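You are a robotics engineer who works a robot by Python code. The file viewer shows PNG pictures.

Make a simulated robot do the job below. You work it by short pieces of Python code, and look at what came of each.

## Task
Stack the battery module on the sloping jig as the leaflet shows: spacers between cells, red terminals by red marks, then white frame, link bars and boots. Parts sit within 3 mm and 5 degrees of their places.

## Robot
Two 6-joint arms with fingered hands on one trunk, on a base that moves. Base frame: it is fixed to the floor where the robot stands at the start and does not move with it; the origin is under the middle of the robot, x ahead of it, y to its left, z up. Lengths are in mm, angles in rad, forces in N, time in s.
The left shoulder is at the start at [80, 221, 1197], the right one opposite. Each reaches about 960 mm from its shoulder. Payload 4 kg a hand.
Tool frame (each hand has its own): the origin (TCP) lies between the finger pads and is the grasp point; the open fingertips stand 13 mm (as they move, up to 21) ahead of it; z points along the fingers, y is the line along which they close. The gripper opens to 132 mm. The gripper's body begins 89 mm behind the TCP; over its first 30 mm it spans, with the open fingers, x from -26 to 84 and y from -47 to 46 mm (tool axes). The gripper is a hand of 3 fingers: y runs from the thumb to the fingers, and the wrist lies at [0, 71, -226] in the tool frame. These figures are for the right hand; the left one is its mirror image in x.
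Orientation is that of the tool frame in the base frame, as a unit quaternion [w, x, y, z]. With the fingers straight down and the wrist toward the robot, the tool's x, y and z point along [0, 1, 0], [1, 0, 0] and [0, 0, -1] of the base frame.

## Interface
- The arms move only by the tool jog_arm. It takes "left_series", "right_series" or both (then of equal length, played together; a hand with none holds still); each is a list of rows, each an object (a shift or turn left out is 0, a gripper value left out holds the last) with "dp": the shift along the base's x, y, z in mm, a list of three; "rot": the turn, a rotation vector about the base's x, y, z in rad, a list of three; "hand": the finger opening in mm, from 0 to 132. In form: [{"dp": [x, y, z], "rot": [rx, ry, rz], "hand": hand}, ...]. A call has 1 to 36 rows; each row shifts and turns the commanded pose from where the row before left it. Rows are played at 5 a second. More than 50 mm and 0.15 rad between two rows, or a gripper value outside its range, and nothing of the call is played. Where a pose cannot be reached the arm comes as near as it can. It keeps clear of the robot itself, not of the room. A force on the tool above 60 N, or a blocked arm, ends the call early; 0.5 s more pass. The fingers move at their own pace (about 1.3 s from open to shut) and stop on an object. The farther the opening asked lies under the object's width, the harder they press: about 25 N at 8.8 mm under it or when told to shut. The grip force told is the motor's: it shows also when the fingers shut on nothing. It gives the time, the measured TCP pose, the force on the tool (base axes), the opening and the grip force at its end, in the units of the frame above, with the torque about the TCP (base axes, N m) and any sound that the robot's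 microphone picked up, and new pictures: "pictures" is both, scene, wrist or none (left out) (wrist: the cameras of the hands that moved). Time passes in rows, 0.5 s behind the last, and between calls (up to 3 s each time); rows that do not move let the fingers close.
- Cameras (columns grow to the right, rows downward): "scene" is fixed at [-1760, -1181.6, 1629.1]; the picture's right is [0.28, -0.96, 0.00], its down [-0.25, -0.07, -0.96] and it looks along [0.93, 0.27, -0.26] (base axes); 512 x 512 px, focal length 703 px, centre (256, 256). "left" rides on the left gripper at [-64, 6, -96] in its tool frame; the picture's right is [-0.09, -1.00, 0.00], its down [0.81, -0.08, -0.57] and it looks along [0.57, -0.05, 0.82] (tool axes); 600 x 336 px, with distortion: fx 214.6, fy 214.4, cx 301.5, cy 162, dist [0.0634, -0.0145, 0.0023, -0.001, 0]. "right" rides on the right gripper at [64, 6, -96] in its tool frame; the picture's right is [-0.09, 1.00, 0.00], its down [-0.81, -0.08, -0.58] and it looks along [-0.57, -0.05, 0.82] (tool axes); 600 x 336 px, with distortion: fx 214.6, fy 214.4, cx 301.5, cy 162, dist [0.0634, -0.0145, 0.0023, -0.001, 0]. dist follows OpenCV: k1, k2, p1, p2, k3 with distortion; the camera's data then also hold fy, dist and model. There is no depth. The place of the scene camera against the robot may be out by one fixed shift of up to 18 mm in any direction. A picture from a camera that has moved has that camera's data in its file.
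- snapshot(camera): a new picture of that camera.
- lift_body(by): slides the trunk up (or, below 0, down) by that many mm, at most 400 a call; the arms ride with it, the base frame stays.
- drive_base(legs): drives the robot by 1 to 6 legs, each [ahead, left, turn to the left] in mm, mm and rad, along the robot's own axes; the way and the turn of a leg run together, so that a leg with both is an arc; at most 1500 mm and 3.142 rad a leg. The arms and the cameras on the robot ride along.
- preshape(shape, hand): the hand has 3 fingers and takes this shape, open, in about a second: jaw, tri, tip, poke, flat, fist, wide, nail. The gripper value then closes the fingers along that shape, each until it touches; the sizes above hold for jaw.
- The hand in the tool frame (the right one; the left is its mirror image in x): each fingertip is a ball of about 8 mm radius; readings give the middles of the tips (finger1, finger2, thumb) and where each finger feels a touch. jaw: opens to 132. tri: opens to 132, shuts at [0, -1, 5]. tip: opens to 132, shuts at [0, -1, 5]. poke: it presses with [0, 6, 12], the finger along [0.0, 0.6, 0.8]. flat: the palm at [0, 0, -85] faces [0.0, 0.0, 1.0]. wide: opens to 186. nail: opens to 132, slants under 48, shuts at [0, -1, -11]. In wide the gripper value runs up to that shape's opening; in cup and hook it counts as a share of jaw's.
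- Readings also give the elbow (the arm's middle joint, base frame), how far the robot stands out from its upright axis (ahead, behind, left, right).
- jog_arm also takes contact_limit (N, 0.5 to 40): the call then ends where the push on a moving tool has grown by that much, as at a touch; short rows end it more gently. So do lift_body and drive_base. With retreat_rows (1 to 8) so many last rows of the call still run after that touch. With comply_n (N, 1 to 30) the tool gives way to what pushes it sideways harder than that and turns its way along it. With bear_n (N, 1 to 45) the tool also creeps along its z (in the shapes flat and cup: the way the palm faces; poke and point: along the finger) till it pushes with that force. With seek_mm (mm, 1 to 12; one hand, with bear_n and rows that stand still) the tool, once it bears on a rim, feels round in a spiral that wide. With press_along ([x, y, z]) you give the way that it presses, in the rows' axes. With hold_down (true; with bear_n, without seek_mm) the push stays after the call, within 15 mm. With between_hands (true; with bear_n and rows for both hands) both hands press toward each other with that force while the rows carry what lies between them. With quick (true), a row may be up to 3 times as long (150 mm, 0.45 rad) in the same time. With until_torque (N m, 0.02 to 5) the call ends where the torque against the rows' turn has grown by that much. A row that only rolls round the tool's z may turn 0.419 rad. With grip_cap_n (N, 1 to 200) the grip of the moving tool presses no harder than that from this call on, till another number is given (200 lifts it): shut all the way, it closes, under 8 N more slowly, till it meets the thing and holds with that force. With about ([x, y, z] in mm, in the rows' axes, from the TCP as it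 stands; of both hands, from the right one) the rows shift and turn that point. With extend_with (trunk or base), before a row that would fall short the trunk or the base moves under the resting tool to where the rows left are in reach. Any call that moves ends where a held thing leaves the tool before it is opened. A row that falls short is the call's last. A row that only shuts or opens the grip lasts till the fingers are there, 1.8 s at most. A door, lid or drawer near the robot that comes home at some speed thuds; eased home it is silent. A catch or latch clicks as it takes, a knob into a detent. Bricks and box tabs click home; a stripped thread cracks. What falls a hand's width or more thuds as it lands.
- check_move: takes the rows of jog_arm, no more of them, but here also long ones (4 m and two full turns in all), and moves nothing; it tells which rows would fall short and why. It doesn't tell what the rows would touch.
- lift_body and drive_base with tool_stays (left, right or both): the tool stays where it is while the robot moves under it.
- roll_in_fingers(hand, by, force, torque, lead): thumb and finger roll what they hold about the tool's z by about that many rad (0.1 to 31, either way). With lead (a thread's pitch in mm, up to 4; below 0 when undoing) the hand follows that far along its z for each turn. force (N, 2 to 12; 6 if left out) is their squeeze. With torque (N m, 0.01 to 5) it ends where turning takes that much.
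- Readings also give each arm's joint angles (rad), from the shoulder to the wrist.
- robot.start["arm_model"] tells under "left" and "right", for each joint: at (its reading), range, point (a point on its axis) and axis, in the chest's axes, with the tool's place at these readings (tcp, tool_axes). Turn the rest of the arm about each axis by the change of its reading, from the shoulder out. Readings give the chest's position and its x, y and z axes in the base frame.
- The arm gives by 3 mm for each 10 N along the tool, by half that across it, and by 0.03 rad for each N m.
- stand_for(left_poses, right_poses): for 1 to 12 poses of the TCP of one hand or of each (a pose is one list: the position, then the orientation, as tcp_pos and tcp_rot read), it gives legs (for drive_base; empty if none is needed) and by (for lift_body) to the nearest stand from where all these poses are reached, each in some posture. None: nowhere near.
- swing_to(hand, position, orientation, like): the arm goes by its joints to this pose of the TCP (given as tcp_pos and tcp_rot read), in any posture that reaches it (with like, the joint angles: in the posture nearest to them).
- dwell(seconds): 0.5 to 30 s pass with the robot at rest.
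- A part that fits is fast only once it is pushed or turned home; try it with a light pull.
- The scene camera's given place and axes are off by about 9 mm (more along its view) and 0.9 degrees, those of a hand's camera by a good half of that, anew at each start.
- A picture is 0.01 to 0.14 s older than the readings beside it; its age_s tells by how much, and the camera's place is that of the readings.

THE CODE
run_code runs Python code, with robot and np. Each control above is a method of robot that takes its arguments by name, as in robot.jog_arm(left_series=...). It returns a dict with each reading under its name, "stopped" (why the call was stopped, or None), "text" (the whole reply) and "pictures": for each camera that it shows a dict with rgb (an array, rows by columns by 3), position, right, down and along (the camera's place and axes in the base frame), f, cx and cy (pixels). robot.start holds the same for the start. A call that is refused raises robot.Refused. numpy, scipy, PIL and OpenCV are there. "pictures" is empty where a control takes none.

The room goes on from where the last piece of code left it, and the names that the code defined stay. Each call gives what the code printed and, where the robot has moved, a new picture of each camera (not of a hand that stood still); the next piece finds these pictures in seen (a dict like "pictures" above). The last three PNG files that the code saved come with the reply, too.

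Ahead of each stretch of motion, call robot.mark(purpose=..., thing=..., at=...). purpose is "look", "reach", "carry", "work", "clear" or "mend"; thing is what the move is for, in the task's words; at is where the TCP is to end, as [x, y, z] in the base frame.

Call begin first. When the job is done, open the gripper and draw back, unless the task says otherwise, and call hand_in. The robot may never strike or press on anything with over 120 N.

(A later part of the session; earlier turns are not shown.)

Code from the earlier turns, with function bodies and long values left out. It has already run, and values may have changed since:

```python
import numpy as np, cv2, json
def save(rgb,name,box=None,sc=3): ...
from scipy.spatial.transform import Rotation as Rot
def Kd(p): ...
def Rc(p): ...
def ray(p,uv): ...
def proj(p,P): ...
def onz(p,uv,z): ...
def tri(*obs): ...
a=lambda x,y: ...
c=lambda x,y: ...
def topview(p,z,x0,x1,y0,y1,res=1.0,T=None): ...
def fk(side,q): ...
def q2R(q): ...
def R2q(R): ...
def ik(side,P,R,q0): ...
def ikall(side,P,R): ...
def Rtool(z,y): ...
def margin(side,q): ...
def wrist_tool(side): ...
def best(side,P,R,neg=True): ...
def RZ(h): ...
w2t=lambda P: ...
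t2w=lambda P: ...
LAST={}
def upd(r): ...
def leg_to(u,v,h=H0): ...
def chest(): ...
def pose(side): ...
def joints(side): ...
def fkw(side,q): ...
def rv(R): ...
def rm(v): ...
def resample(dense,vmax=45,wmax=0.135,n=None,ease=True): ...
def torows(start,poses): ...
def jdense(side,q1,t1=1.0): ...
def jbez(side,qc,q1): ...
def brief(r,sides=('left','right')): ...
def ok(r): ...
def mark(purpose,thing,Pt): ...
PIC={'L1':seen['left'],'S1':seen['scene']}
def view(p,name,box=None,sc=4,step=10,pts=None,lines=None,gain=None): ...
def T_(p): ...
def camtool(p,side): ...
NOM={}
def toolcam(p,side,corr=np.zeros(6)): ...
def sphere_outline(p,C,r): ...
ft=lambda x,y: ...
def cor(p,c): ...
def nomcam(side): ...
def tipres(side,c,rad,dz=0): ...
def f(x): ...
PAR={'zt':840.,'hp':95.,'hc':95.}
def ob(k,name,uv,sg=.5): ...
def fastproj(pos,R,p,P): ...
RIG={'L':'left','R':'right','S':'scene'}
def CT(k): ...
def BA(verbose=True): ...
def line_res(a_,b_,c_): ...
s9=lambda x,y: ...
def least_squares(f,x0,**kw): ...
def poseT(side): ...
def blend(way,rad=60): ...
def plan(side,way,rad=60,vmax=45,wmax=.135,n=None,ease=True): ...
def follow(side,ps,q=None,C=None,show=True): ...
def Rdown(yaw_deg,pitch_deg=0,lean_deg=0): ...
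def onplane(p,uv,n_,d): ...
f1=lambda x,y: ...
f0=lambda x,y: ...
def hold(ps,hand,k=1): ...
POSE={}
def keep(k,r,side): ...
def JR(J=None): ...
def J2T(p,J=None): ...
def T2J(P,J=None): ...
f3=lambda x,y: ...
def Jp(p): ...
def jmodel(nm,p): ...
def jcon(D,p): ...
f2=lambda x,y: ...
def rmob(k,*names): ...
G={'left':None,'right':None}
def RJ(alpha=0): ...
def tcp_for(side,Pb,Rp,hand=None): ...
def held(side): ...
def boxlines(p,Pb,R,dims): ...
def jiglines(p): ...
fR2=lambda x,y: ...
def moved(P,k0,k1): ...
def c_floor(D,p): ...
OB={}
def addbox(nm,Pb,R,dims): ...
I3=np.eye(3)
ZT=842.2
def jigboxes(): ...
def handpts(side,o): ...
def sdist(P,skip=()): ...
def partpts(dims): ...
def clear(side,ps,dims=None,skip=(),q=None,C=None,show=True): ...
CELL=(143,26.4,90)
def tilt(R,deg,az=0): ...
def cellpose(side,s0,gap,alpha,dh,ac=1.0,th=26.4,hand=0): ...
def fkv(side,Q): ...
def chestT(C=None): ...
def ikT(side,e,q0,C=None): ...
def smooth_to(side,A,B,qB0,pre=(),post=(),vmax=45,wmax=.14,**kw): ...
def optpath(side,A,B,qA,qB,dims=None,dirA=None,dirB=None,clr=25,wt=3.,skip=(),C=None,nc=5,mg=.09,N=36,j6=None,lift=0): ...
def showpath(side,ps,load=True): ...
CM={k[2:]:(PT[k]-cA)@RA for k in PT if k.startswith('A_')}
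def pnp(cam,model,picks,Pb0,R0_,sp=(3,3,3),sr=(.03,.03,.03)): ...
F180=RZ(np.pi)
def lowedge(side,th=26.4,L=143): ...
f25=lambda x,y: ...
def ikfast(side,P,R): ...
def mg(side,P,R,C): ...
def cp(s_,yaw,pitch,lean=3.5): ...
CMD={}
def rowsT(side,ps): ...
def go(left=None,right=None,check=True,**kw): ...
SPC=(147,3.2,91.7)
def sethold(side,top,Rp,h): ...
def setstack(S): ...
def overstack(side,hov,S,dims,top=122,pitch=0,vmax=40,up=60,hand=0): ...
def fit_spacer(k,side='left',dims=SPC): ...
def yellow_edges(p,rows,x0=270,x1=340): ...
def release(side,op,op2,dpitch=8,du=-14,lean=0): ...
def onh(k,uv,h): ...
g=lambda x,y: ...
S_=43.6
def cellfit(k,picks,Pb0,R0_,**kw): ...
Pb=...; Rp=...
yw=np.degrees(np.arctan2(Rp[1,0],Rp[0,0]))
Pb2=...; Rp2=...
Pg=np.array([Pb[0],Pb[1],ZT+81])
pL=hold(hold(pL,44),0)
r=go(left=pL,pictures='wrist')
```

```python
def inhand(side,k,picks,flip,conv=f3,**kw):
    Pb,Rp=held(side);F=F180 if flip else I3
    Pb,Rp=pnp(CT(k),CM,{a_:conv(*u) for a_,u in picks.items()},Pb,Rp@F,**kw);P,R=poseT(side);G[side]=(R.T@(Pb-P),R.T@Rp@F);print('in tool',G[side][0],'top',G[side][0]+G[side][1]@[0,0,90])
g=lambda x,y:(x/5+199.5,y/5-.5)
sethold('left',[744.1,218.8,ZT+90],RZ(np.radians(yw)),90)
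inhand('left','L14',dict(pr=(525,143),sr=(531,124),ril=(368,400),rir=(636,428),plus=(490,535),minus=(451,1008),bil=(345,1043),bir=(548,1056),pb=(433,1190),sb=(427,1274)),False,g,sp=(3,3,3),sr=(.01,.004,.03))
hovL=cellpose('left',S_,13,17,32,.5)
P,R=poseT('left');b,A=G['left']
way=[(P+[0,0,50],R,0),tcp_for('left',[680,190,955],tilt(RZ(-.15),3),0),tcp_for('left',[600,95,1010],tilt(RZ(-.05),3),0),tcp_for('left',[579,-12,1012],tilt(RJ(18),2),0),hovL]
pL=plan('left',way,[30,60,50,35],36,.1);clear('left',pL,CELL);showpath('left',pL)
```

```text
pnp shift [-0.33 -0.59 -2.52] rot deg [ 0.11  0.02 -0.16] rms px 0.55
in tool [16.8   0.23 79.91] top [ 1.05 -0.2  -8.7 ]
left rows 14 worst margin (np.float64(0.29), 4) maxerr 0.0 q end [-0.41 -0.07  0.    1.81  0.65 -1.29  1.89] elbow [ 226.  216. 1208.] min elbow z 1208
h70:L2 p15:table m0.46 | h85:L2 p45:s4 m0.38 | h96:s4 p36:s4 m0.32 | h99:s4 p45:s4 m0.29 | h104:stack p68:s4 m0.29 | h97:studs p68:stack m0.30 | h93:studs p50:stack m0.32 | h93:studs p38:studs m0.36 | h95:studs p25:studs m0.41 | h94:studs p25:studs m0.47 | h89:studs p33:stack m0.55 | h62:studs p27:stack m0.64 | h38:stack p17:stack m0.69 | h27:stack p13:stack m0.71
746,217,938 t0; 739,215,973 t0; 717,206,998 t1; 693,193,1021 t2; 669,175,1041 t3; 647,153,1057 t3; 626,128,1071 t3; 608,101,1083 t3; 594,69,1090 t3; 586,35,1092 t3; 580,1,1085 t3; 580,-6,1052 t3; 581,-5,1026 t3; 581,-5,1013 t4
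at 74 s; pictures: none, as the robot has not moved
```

```python
mark('carry','second cell',pL[-1][0])
r=go(left=pL,pictures='wrist');keep('L15',r,'left');view(PIC['L15'],'a.png',(150,0,510,290),5,20);print(LAST['left_fingertips'])
```

```text
left T [ 579.9   -6.  1013.7] z [0.176, -0.063, -0.982] y [-0.007, 0.998, -0.066] F [-0.1 -0.3 -8.9] open 24.4 grip 24.9 q [-0.41 -0.08  0.    1.83  0.64 -1.3   1.9 ] touch [[-11.7, 14.9, 4.9], [12.4, 15.6, 5.0], [0.4, -11.9, 2.9]]
t 77.0 base [106.0, -80.0, -0.655] chest [107.7, -83.5, 1584.5] stopped None
  >> left joints allow a turn about the tool's z of: [1.047, -0.873]
  >> stops so far: 1
  err left [-1.8 -1.  -0.1] [ 0.09 -0.03 -0.17]
[[-12.5, 19.4, 4.8], [12.4, 19.5, 4.6], [-0.2, -17.4, 2.6]]
at 77 s; pictures: scene, left, a.png
```

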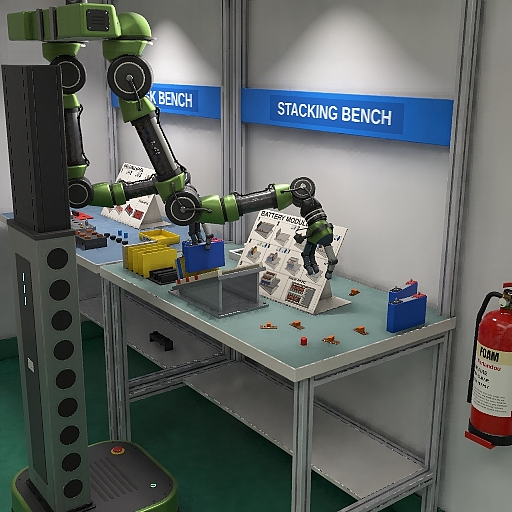

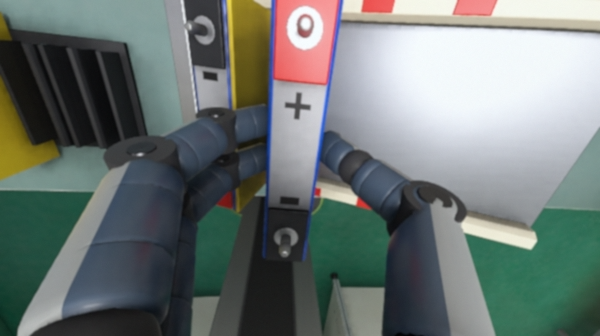

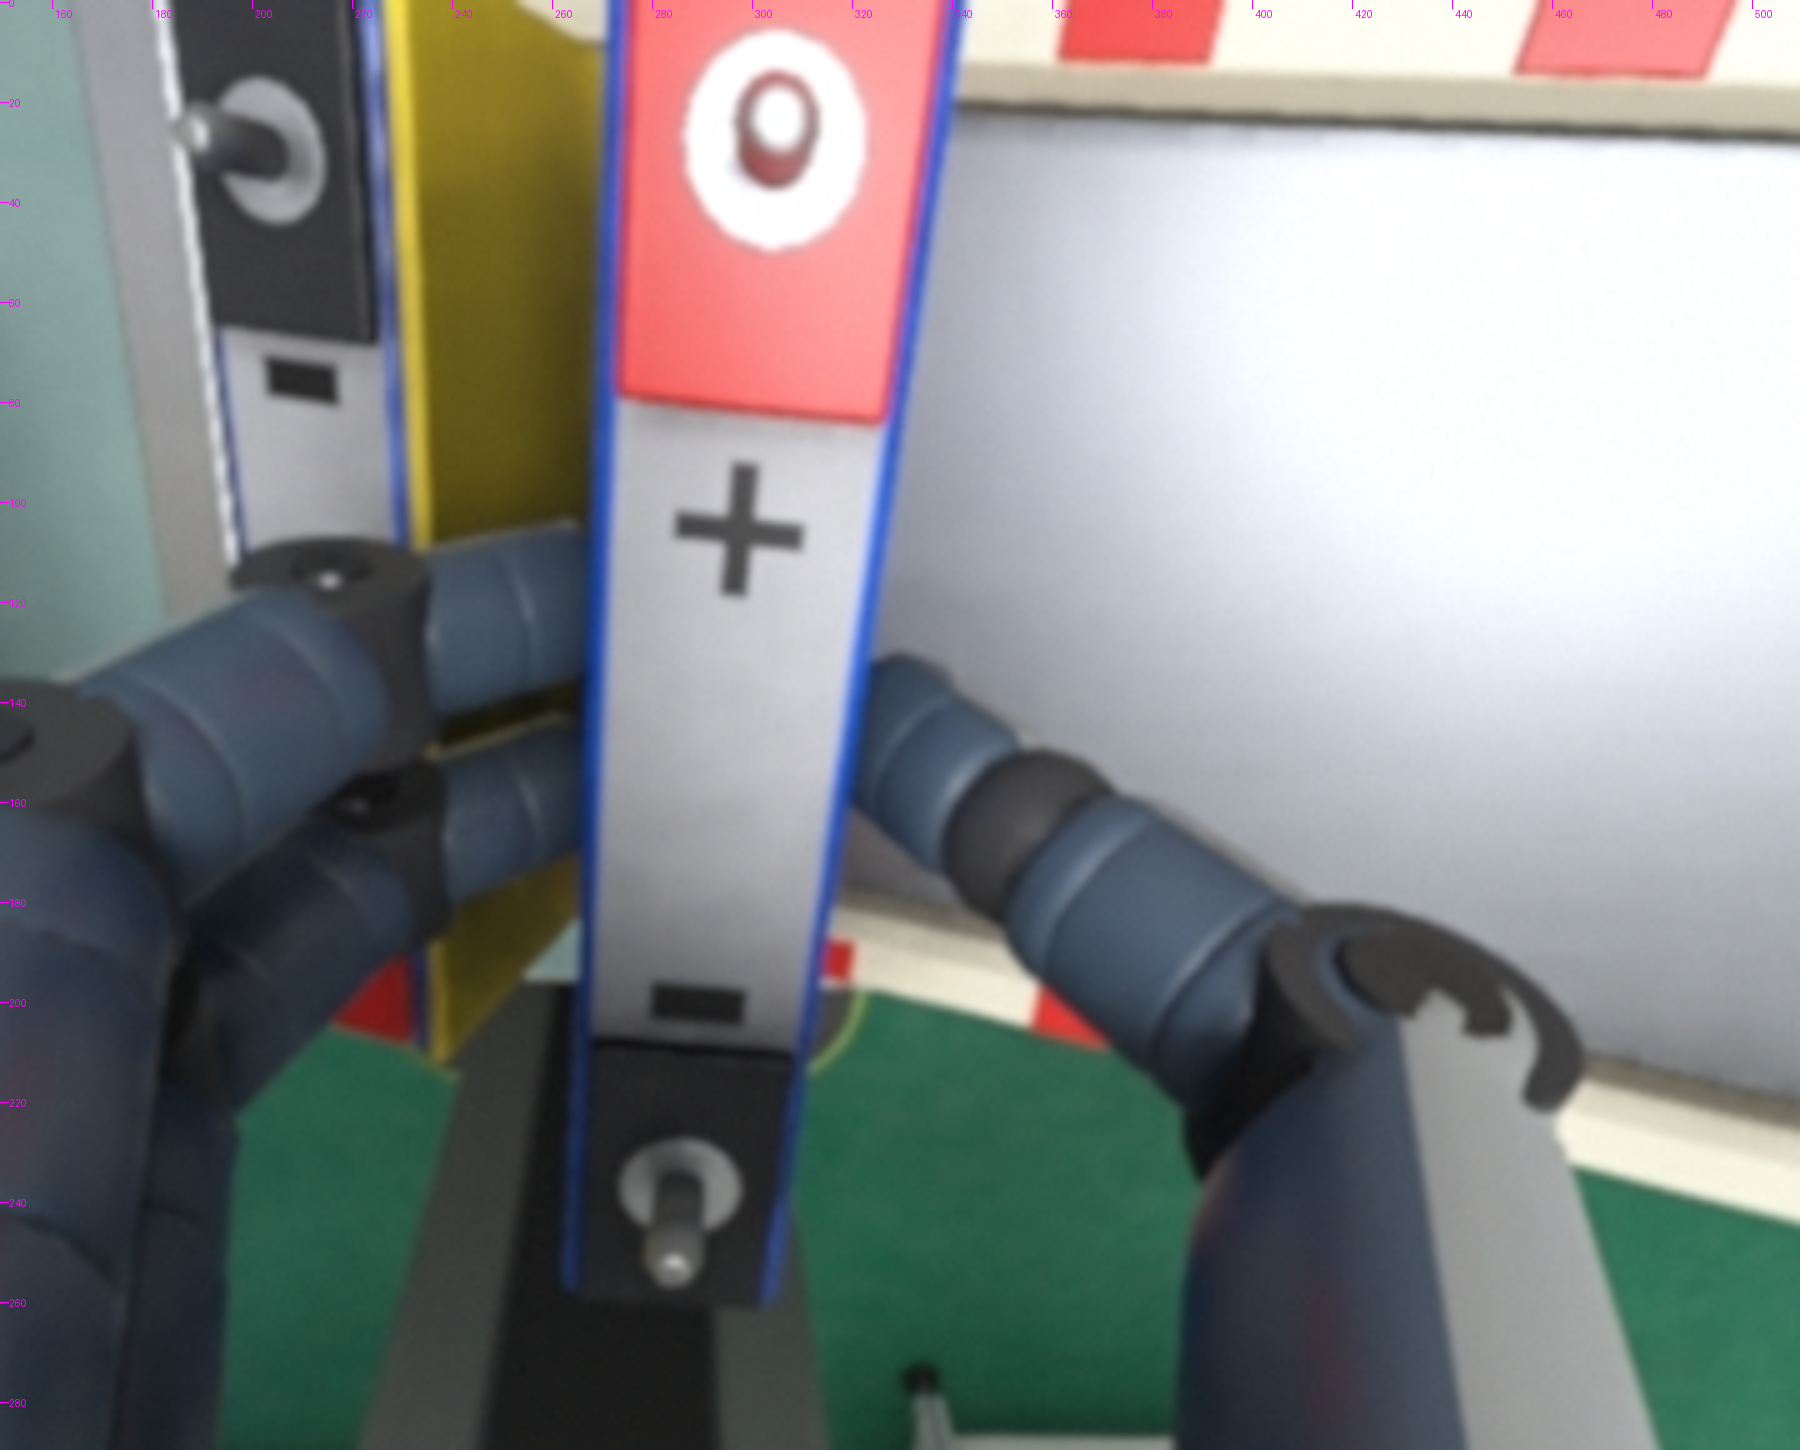

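```python
g=lambda x,y:(x/5+149.5,y/5-.5)
inhand('left','L15',dict(pr=(775,141),sr=(779,121),ril=(617,397),rir=(885,424),plus=(740,531),minus=(698,1004),bil=(592,1039),bir=(794,1052),pb=(680,1186),sb=(674,1268)),False,g,sp=(2,2,2),sr=(.015,.01,.03))
def mk(i,side_): return PAR['m0']+PAR['mp']*(i-1)+PAR['mw']/2*side_
for nm,u,h in[('pad',(271,151),90.5),('stud',(197,131),103),('minus',(302,380),89),('sp far',(398,3),89),('sp near',(435,1055),89)]: print(nm,onh('L15',g(*u),h))
for i,sd_,u in[(4,-1,(1058,60)),(4,1,(1210,64)),(6,-1,(1515,72)),(6,1,(1705,78)),(3,1,(855,943)),(5,-1,(1040,985))]: print('mark',i,onh('L15',g(*u),19.5)-[78.35*(1-2*(i%2)),mk(i,sd_),19.5])
lowedge('left')
```

```text
pnp shift [ 1.32  1.8  -0.09] rot deg [-0.13  0.11 -0.1 ] rms px 0.57
in tool [15.67  1.84 80.19] top [-0.25  1.61 -8.39]
pad [51.48 25.92 90.5 ]
stud [ 51.51  26.76 103.  ]
minus [27.09 26.02 89.  ]
sp far [66.33 42.35 89.  ]
sp near [-74.97  41.03  89.  ]
mark 4 [-0.75  0.7  -0.  ]
mark 4 [-0.57  0.03 -0.  ]
mark 6 [-0.51  0.06 -0.  ]
mark 6 [-0.65 -0.12 -0.  ]
mark 3 [ 0.1  -0.33 -0.  ]
mark 5 [ 0.31 -0.13 -0.  ]
foot corners (near-down, near-up, far-down, far-up) [[-71.6, 55.4, 39.9], [-71.7, 80.7, 32.2], [71.4, 56.0, 39.5], [71.3, 81.3, 31.8]] alpha 17.0
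at 77 s; pictures: none, as the robot has not moved
```

```python
for k in POSE:
    if k in PIC and k not in('R2',):
        sd=RIG[k[0]];P,R=POSE[k];print(k,(T_(PIC[k])['position']-P-R@[-64 if sd=='left' else 64,6,-96]).round(1),end='; ')
def lower(side,S,gap,alpha,ac,th,lim,dh0=22):
    CMD.pop(side,None)
    ps=plan(side,[cellpose(side,S,gap+1.5,alpha,dh0,ac,th),cellpose(side,S,gap,alpha,8,ac,th),cellpose(side,S,gap,alpha,-6,ac,th)],6,4,.03,ease=False)
    clear(side,ps,(146,th,90),skip=('slope','rail1','rail-1'))
    return ps
S_=43.7;setstack(S_)
pL=lower('left',S_,1.8,17.5,-1.0,26.4,7)
mark('carry','second cell',pL[-1][0])
r=go(left=pL,contact_limit=7,pictures='wrist');lowedge('left');print(w2t(LAST['left_moment']));keep('L16',r,'left')
```

```text
L3 [-0.1 -0.6  2.4]; L4 [-0.3  0.  -0. ]; L5 [-1.2 -0.4 -1.4]; L6 [ 0.1 -0.4 -1. ]; L7 [-0.1  0.4  0. ]; R3 [-0.2  1.4 -1.1]; L8 [-1.5 -0.1 -0.3]; R4 [0.4 0.9 1.3]; R5 [-0.5  0.7  3.2]; L9 [-0.6 -0.3 -1.1]; R6 [0.2 1.3 1.7]; L10 [-0.3 -1.  -0.2]; R7 [1.  0.6 1.5]; L11 [-1.1 -1.5 -0.9]; L12 [-1.2 -2.6 -1.3]; L13 [-1.  -0.9 -2.3]; L14 [-2.7 -0.8 -0.6]; L15 [-1.4  0.5 -0.1]; left rows 11 worst margin (np.float64(0.72), 0) maxerr 0.0 q end [-0.43 -0.07  0.    1.7   0.65 -1.2   1.84] elbow [ 225.  215. 1208.] min elbow z 1208
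h24:stack p9:stack m0.72 | h20:stack p7:stack m0.73 | h17:stack p5:stack m0.73 | h14:stack p3:stack m0.74 | h12:stack p3:stack m0.75 | h10:stack p2:stack m0.76 | h9:stack p2:stack m0.77 | h8:stack p2:stack m0.78 | h6:stack p2:stack m0.79 | h5:stack p2:stack m0.80 | h3:stack p2:stack m0.81
left T [579.   -5.2 990.9] z [0.182, -0.054, -0.982] y [-0.015, 0.998, -0.058] F [ 0.   0.1 -7.7] open 24.4 grip 25.2 q [-0.41 -0.08  0.    1.77  0.64 -1.24  1.87] touch [[-10.8, 14.9, 4.6], [11.8, 16.0, 4.7], [-0.2, -11.8, 3.6]]
t 79.4 base [106.0, -80.0, -0.655] chest [108.0, -84.0, 1584.5] stopped stopped in row 9 (left hand): the force on the tool changed by as much as was asked; the commanded pose now lies on the row's line, as far along as the tool got
  >> left joints allow a turn about the tool's z of: [1.222, -0.873]
  >> stops so far: 1
  >> stopped in row 9 (left hand): the force on the tool changed by as much as was asked; the commanded pose now lies on the row's line, as far along as the tool got
foot corners (near-down, near-up, far-down, far-up) [[-72.0, 46.6, 18.5], [-71.9, 71.8, 10.6], [70.9, 46.3, 19.3], [71.1, 71.5, 11.4]] alpha 17.4
[ 0.04  0.04 -0.02]
at 79 s; pictures: scene, left
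```

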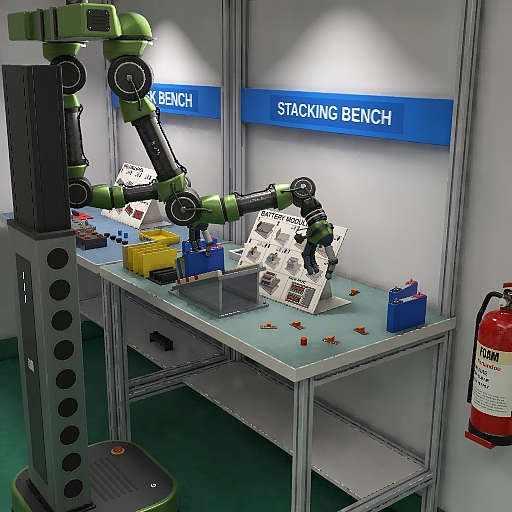

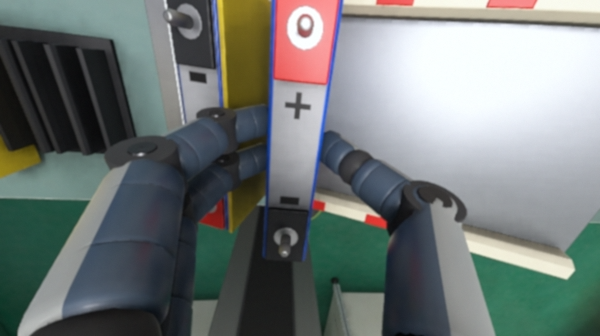

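```python
P,R=poseT('left');M=JR()
pL=plan('left',[(P+M@[1.6,-.3,-1],R),(P+M@[1.6,-.8,-18],R)],2,3,.05,ease=False)
mark('carry','second cell',pL[-1][0])
r=go(left=pL,contact_limit=8,pictures='wrist');lowedge('left');print(len(pL),w2t(LAST['left_moment']));keep('L17',r,'left')
view(PIC['L16'],'a.png',(150,0,510,290),4,20);view(PIC['L17'],'b.png',(150,0,510,290),4,20)
```

```text
left T [579.2  -7.9 981.7] z [0.179, -0.053, -0.982] y [-0.016, 0.998, -0.057] F [-3.8  0.5 -5.3] open 24.4 grip 25.1 q [-0.42 -0.07  0.    1.74  0.64 -1.22  1.85] touch [[-11.8, 15.0, 5.2], [12.4, 14.6, 5.3], [0.2, -12.3, 3.2]]
t 81.2 base [106.0, -79.9, -0.655] chest [108.8, -84.7, 1583.0] stopped stopped in row 6 (left hand): the force on the tool changed by as much as was asked; the commanded pose now lies on the row's line, as far along as the tool got
  >> left joints allow a turn about the tool's z of: [1.222, -0.873]
  >> stops so far: 1
  >> stopped in row 6 (left hand): the force on the tool changed by as much as was asked; the commanded pose now lies on the row's line, as far along as the tool got
foot corners (near-down, near-up, far-down, far-up) [[-72.1, 45.9, 9.2], [-72.0, 71.1, 1.3], [70.9, 45.4, 9.6], [71.0, 70.6, 1.7]] alpha 17.5
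7 [0.08 0.03 0.05]
at 81 s; pictures: scene, left, a.png, b.png
```

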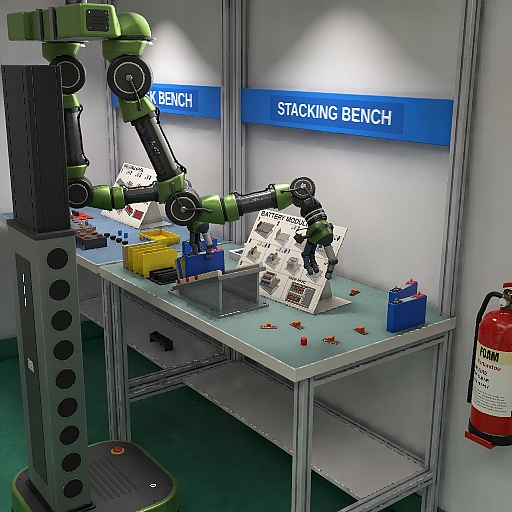

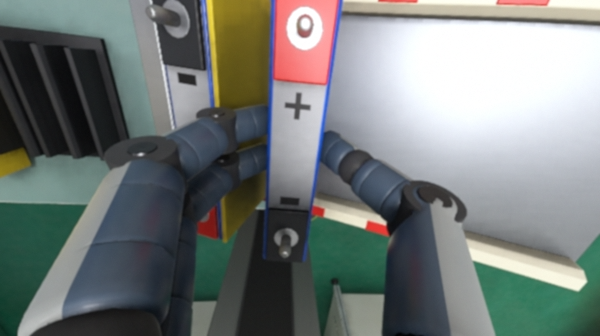

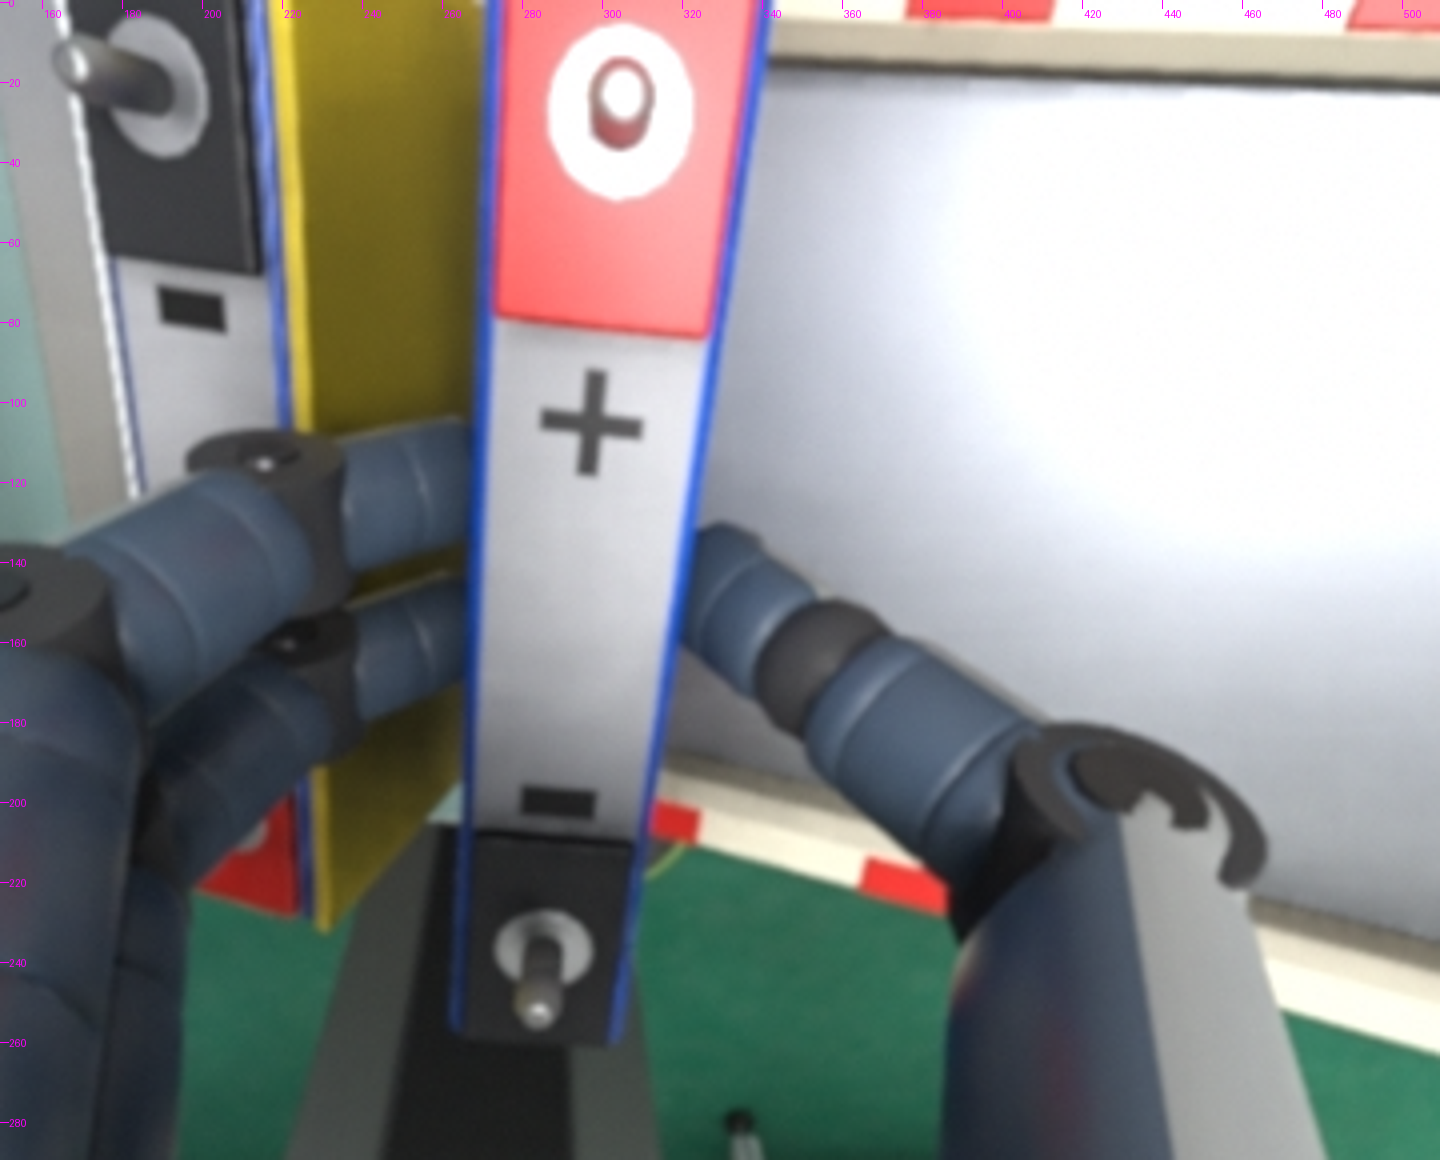

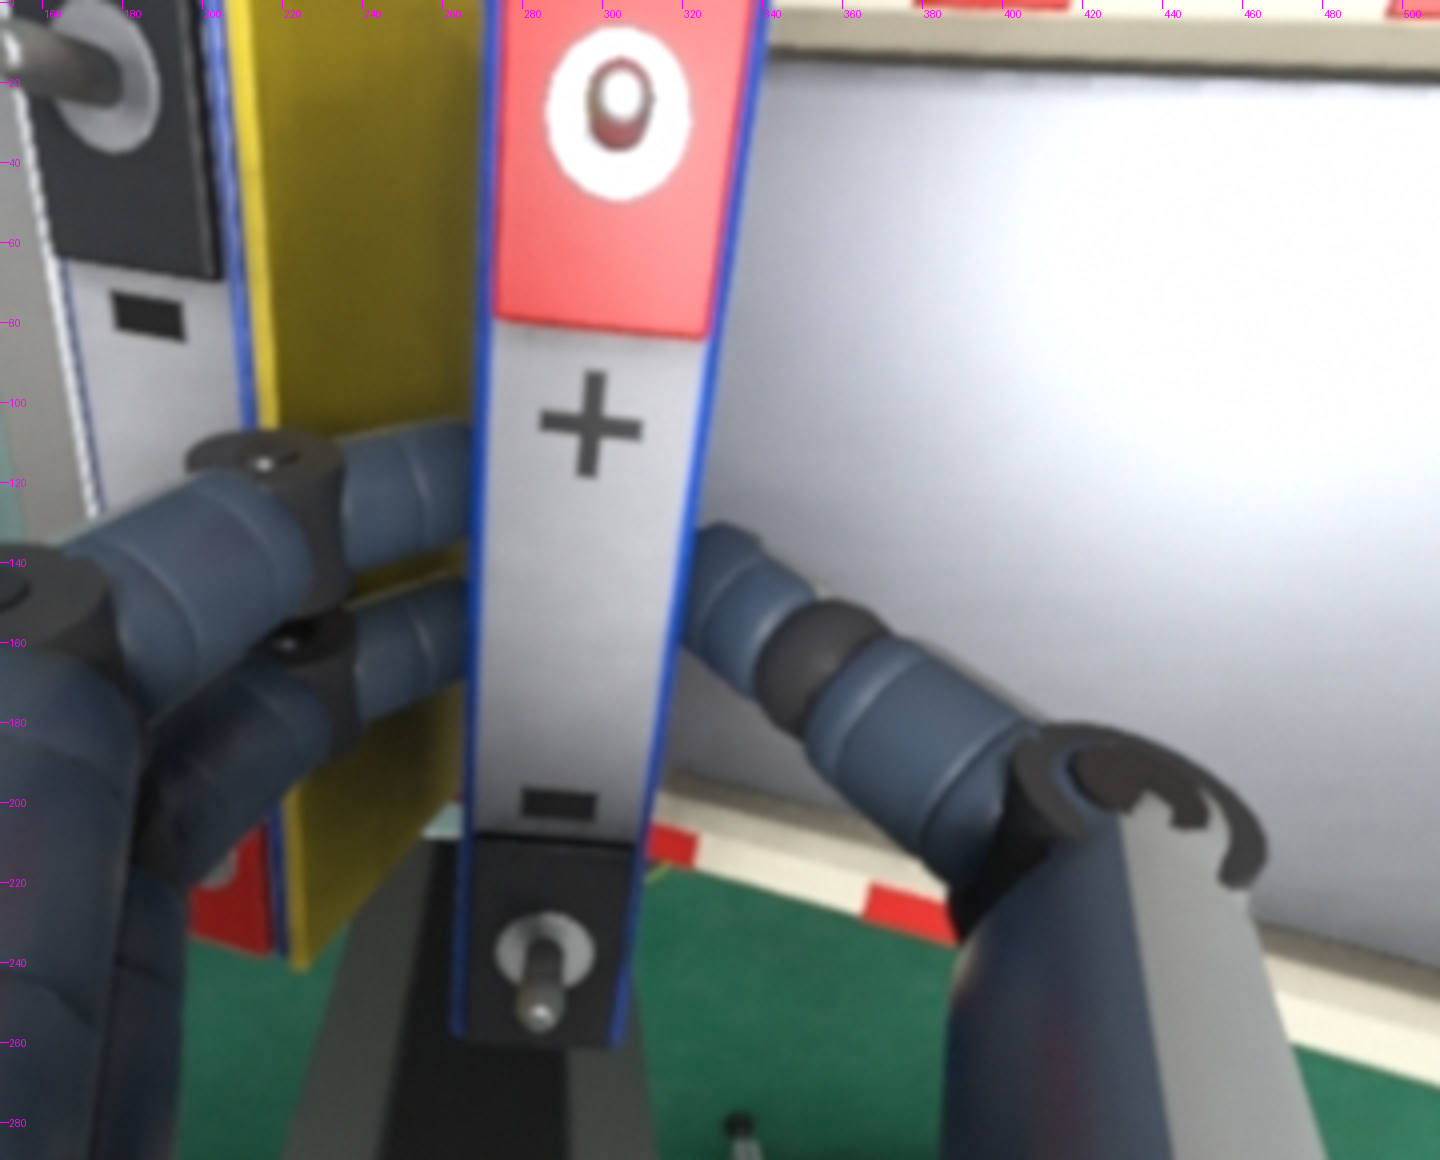

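```python
P,R=poseT('left');M=JR()
pL=plan('left',[(P+M@[-.7,0,-1],R),(P+M@[-.7,0,-9],R)],1,2.3,.05,ease=False)
mark('carry','second cell',pL[-1][0])
r=go(left=pL,contact_limit=7,pictures='wrist');lowedge('left');print(len(pL),w2t(LAST['left_moment']));keep('L18',r,'left')
```

```text
left T [579.7  -9.7 980.2] z [0.178, -0.051, -0.983] y [-0.016, 0.998, -0.055] F [-3.4  1.5 -4.9] open 24.4 grip 25.2 q [-0.42 -0.07  0.    1.74  0.64 -1.21  1.86] touch [[-11.6, 14.7, 4.9], [12.3, 14.9, 5.1], [0.0, -12.4, 3.3]]
t 82.4 base [106.0, -80.0, -0.655] chest [109.0, -84.8, 1583.0] stopped stopped in row 4 (left hand): the force on the tool changed by as much as was asked; the commanded pose now lies on the row's line, as far along as the tool got
  >> left joints allow a turn about the tool's z of: [1.222, -0.873]
  >> stops so far: 1
  >> stopped in row 4 (left hand): the force on the tool changed by as much as was asked; the commanded pose now lies on the row's line, as far along as the tool got
foot corners (near-down, near-up, far-down, far-up) [[-71.7, 47.0, 7.2], [-71.5, 72.2, -0.7], [71.3, 46.4, 7.6], [71.5, 71.6, -0.4]] alpha 17.6
4 [0.1  0.   0.04]
at 82 s; pictures: scene
```

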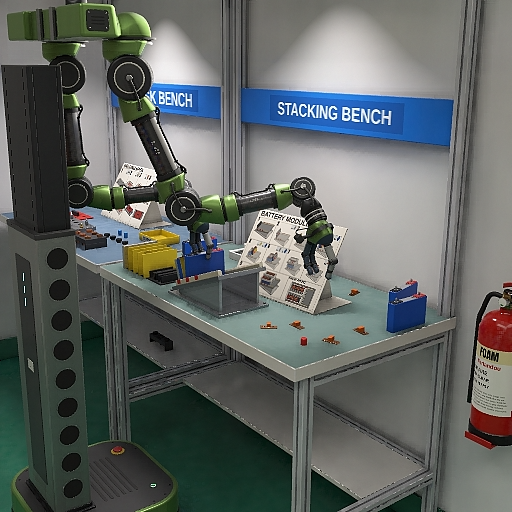

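```python
pL=release('left',33,30,dpitch=7,lean=6);clear('left',pL)
mark('clear','second cell',pL[-1][0])
r=go(left=pL,pictures='wrist');keep('L19',r,'left');view(PIC['L19'],'a.png',(160,0,420,250),6,20)
```

```text
left rows 9 worst margin (np.float64(0.56), 8) maxerr 0.0 q end [-0.36 -0.21  0.    2.    0.72 -1.23  1.81] elbow [ 178.  234. 1209.] min elbow z 1207
h4:stack m0.80 | h4:stack m0.80 | h8:stack m0.78 | h13:stack m0.75 | h21:stack m0.73 | h29:studs m0.67 | h37:studs m0.62 | h44:studs m0.58 | h47:studs m0.56
left T [ 566.5   11.8 1045.5] z [0.294, -0.155, -0.943] y [-0.006, 0.986, -0.164] F [-0.7  0.5 -0.1] open 31.8 grip 0.1 q [-0.35 -0.21  0.    2.    0.73 -1.24  1.8 ] touch None
t 86.4 base [106.0, -80.0, -0.655] chest [108.6, -84.2, 1583.1] stopped None
  >> left joints allow a turn about the tool's z of: [1.222, -0.873]
  >> stops so far: 1
  err left [ 0.9  2.6 -2.3] [-0.19  0.15 -0.18]
at 86 s; pictures: scene, left, a.png
```

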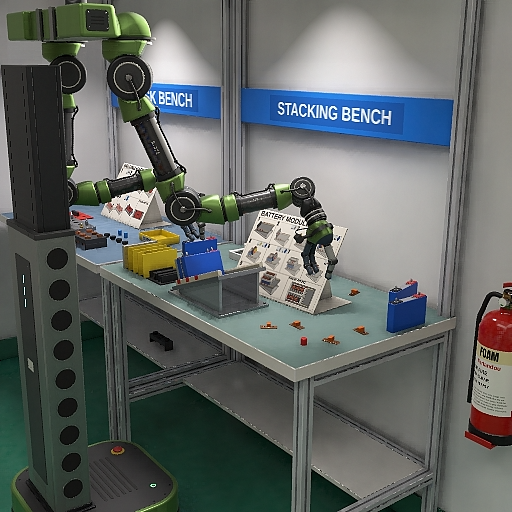

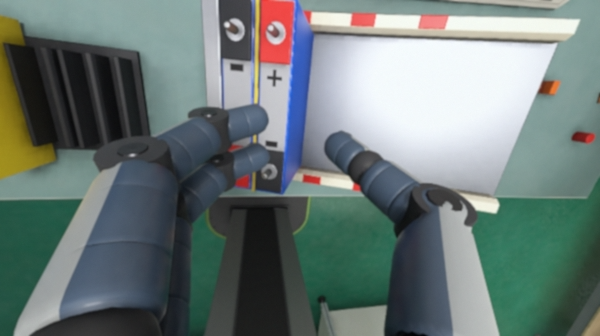

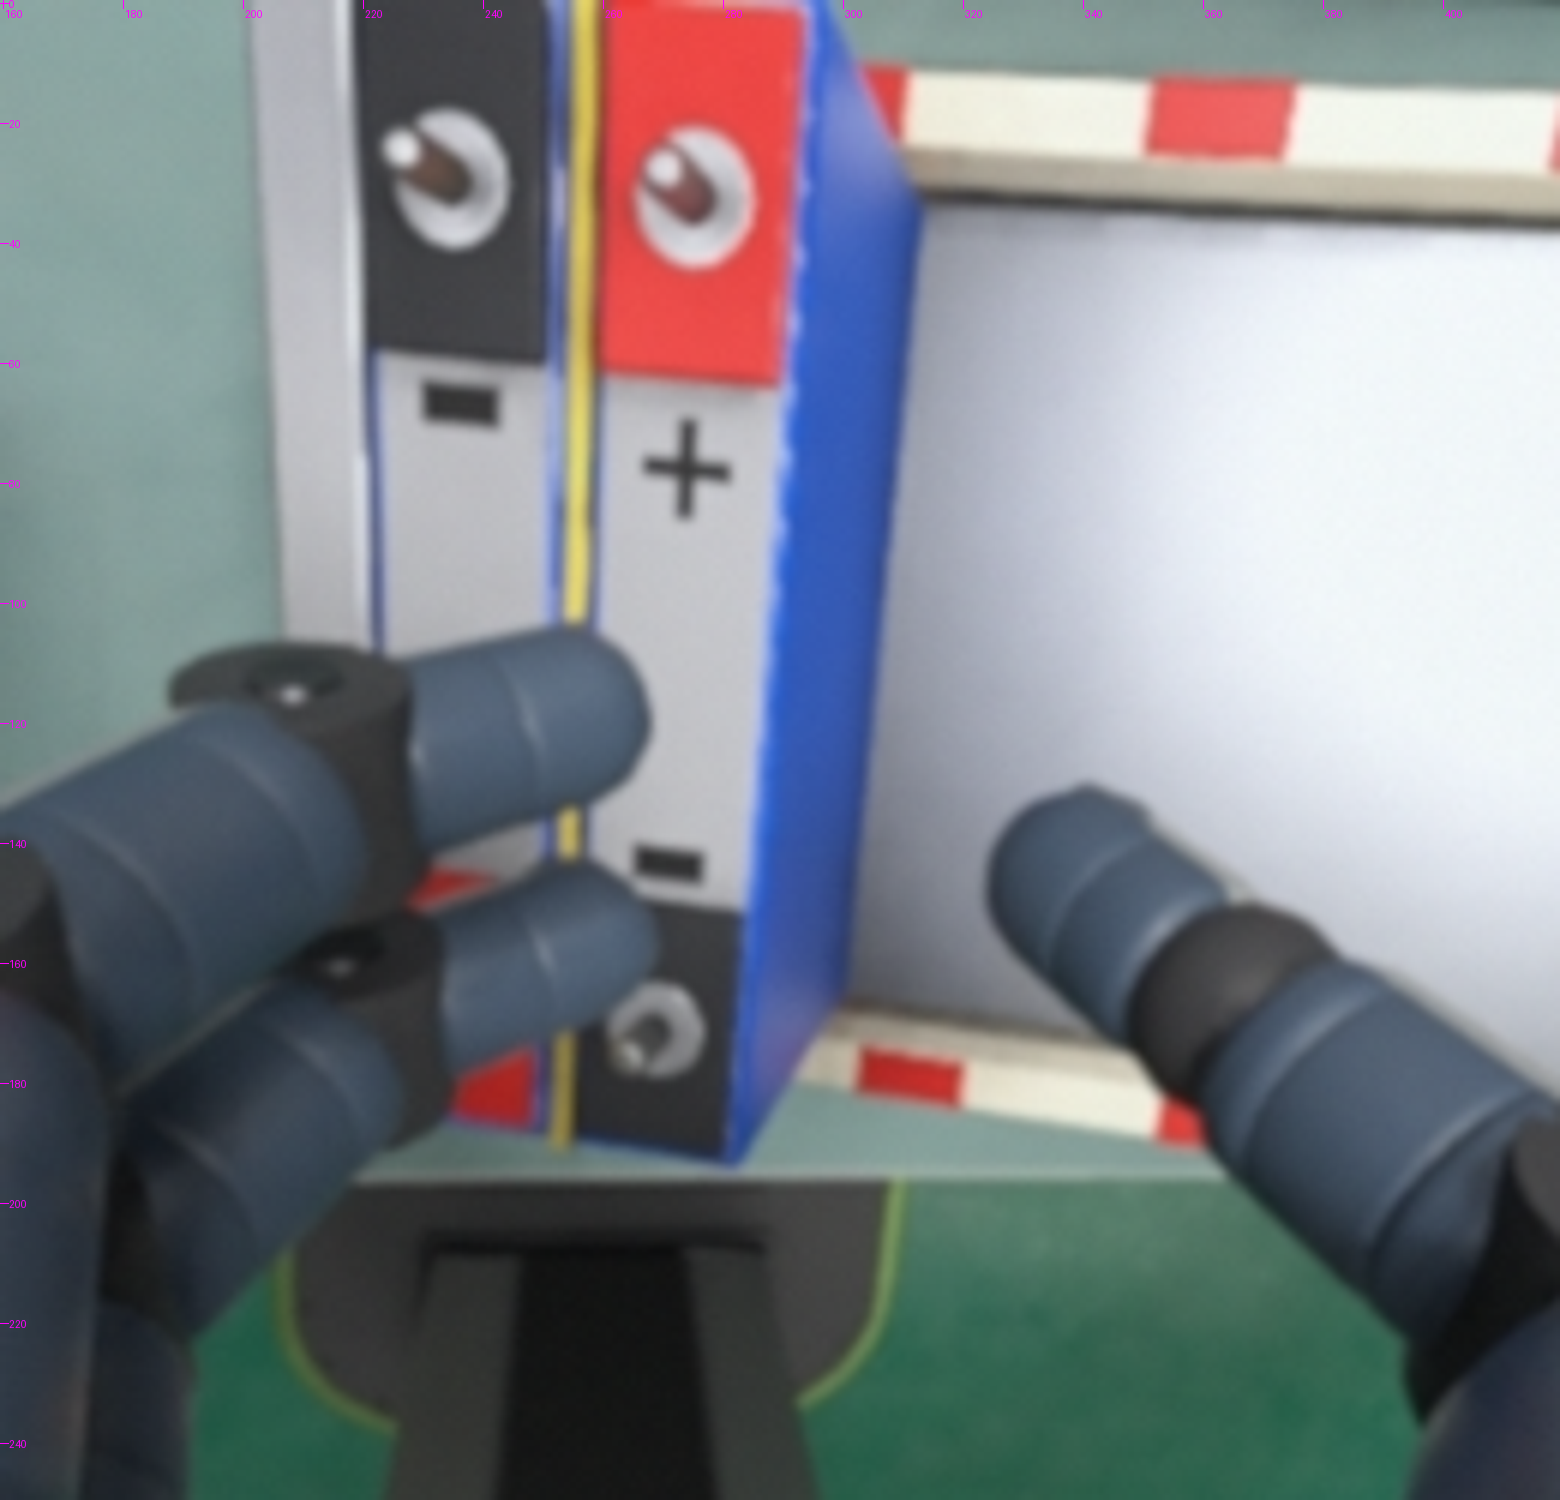

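```python
g=lambda x,y:(x/6+159.5,y/6-.5)
for nm,u,h in[('pad1',(452,179),90.5),('pad2',(695,198),90.5),('pad2 near',(657,1030),90.5),('stud1',(402,150),103),('stud2',(665,168),103),('foot far',(922,205),0),('foot near',(848,998),0),('top near',(738,1165),89)]: print(nm,onh('L19',g(*u),h))
def marks(k,conv,L):
    d=[onh(k,conv(*u),19.5)-[78.35*(1-2*(i%2)),mk(i,sd_),19.5] for i,sd_,u in L];print('marks off',np.round(d,1)[:,:2].tolist());return np.mean(d,0)
marks('L19',g,[(4,-1,(1144,155)),(4,1,(1286,159)),(3,-1,(861,1047)),(3,1,(964,1064)),(2,1,(903,146))])
S_=70.2;setstack(S_)
def to_rack(v,pitch=9):
    P,R=poseT('left')
    return plan('left',[([558,min(150,v-60),1035],Rdown(.3,13,4),14),([556.7,v-3,1000],Rdown(.3,12),12),([556.7,v-1.2,964],Rdown(.3,pitch+1),12)],[60,25],44,.08)
pL=to_rack(265.8);clear('left',pL)
mark('reach','second spacer',pL[-1][0])
r=go(left=pL,pictures='wrist');keep('L20',r,'left')
def find_spacer(k,zt=936.0):
    E=yellow_edges(PIC[k],list(range(10,96,8))+list(range(190,212,5)),278,325);X=np.array([onz(CT(k),((a_+b_)/2,v),zt) for v,a_,b_ in E])
    c_=np.polyfit(X[:,0]-557,X[:,1],1);print('spacer v %.1f yaw %.2f'%(c_[1],np.degrees(c_[0])),'width px',(E[:,2]-E[:,1]).round(1));return c_[1],np.degrees(c_[0])
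vs,ys=find_spacer('L20')
```

```text
pad1 [52.86 27.36 90.5 ]
pad2 [52.84 57.53 90.5 ]
pad2 near [-52.45  57.55  90.5 ]
stud1 [ 52.44  27.6  103.  ]
stud2 [ 52.63  57.83 103.  ]
foot far [74.35 71.43 -0.  ]
foot near [-74.7   72.02  -0.  ]
top near [-72.52  70.64  89.  ]
marks off [[-0.0, 1.3], [0.3, 1.0], [0.5, 1.3], [0.1, 0.3], [-0.5, 1.5]]
left rows 8 worst margin (np.float64(0.27), 5) maxerr 0.0 q end [ 0.37 -0.15  0.    1.77  0.71 -1.71  1.22] elbow [ 196.  213. 1207.] min elbow z 1207
h40:studs m0.56 | h47:studs m0.54 | h62:studs m0.49 | h90:stack m0.40 | h78:s4 m0.32 | h53:s4 m0.27 | h29:s4 m0.28 | h16:s4 m0.30
left T [556.3 266.5 964.2] z [0.176, -0.003, -0.984] y [-0.006, 1.0, -0.004] F [-0.3  0.8  0.2] open 11.9 grip 0.2 q [ 0.38 -0.16  0.    1.78  0.72 -1.71  1.21] touch None
t 88.5 base [106.0, -80.0, -0.655] chest [108.3, -82.5, 1583.4] stopped None
  >> left joints allow a turn about the tool's z of: [0.524, -1.571]
  >> stops so far: 1
  err left [-0.4  1.9  0.2] [-0.23 -0.13  0.03]
spacer v 267.3 yaw 0.19 width px [ 8.6  9.2  9.8  9.8 10.  10.5 11.  10.9 10.8 10.4 10.6  5.   4.8  4.8  4.7]
at 89 s; pictures: scene, left
```

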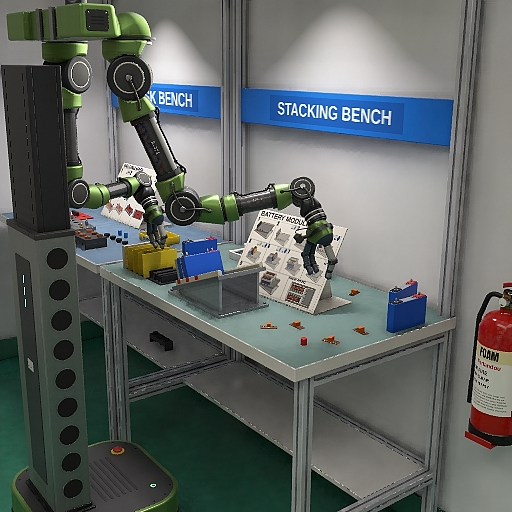

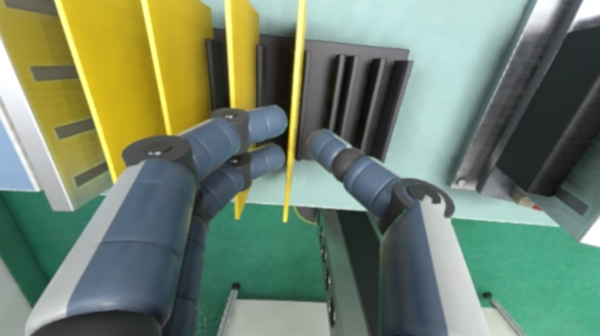

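```python
MOUNT={}
for sd in('left','right'):
    Rs=[POSE[k][1].T@Rc(T_(PIC[k])) for k in POSE if k in PIC and RIG[k[0]]==sd and k!='R2']
    MOUNT[sd]=Rot.from_matrix(Rs).mean().as_matrix();print(sd,np.degrees(np.std([rv(x@MOUNT[sd].T) for x in Rs],0)),np.degrees(rv(MOUNT[sd]@NOM[sd][1].T)))
def usecam(k,side):
    R=Rc(PIC[k])@MOUNT[side].T;LAST[side+'_tcp_rot']=R2q(R);LAST[side+'_tcp_pos']=np.array(PIC[k]['position'])-R@[-64 if side=='left' else 64,6,-96];POSE[k]=poseT(side)
def keep(k,r,side): PIC[k]=r['pictures'][side];usecam(k,side);return k
usecam('L20','left');print(poseT('left')[0])
def pinch_spacer(vs,ys,name,k,pitch=9):
    CMD.pop('left',None)
    ps=plan('left',[([556.8,vs-.8,947],Rdown(ys,pitch),12),([556.8,vs-.8,931.5],Rdown(ys,pitch),12)],8,13,.08);ps=hold(hold(ps,12),0)
    mark('reach',name,ps[-1][0]);r=go(left=ps,pictures='wrist');keep(k,r,'left');print(poseT('left')[0],LAST['left_fingertips'])
    im=PIC[k]['rgb'].astype(float);y=((im[...,0]+im[...,1])/2-im[...,2])[225:275,280:296].max(1);h=(y[5]+y[-1])/2;j=np.nonzero(y>h)[0].max();vend=225+j+(y[j]-h)/(y[j]-y[j+1])
    E=yellow_edges(PIC[k],[8,16,int(vend)-6],278,325);n2=onz(CT(k),(E[0,1:].mean(),E[0,0]),936.2);n1=onz(CT(k),(E[-1,1:].mean()-.4,vend),936.2);print('near end',n1,'far',n2)
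    yw=np.arctan2(*(n2-n1)[1::-1]);c0=n1+RZ(yw)@[73.3,0,0];c0[0]=(c0[0]+557)/2
    sethold('left',c0,RZ(yw)@rm([np.radians(2.),0,0]),SPC[2]);print(G['left'][0]);return r
SPC=(146.5,3.2,90.5)
r=pinch_spacer(vs,ys,'second spacer','L21');OB.pop('s4')
if ok(r) and r.get('left_touch') and LAST['left_gripper_force']>15:
    sp=G['left']
    hovL=cellpose('left',S_,13,17,30,.5,3.2)
    pL=overstack('left',hovL,S_,SPC,top=126,pitch=4,up=70,vmax=38);clear('left',pL,SPC)
```

```text
left [0.07 0.06 0.06] [-0.09  0.04  0.  ]
right [0.06 0.09 0.03] [ 0.02  0.07 -0.03]
[556.71 264.53 964.3 ]
left T [557. 268. 930.] z [0.151, 0.007, -0.988] y [-0.005, 1.0, 0.007] F [0.7 0.  0.5] open 0.2 grip 25.8 q [ 0.37 -0.13  0.    1.66  0.7  -1.66  1.17] touch [[-11.6, 2.2, 4.0], [11.2, 2.2, 5.3], [0.0, -1.6, 2.9]]
t 90.6 base [106.0, -80.0, -0.655] chest [108.7, -82.5, 1583.3] stopped None
  >> left joints allow a turn about the tool's z of: [0.698, -1.571]
  >> stops so far: 1
  err left [ 0.2  1.6 -1.5] [0.38 0.3  0.11]
[556.86 267.9  930.73] [[-12.3, 7.0, 5.5], [12.3, 7.5, 4.6], [0.6, -7.3, 2.8]]
near end [483.11 254.92 936.2 ] far [616.29 268.78 936.2 ]
[13.67 -2.57 83.86]
left rows 14 worst margin (np.float64(0.21), 2) maxerr 0.0 q end [-0.4  -0.04  0.    1.79  0.71 -1.37  1.82] elbow [ 236.  212. 1208.] min elbow z 1207
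h14:s3 p21:table m0.32 | h41:s3 p30:s3 m0.24 | h75:s3 p48:s3 m0.21 | h108:s3 p80:s3 m0.23 | h128:studs p107:stack m0.26 | h115:studs p76:stack m0.29 | h100:studs p48:stack m0.34 | h93:studs p28:studs m0.38 | h89:studs p18:studs m0.41 | h91:studs p21:studs m0.44 | h84:studs p31:stack m0.49 | h53:studs p23:stack m0.57 | h31:stack p16:stack m0.62 | h21:stack p11:rail1 m0.64
at 91 s; pictures: scene, left
```

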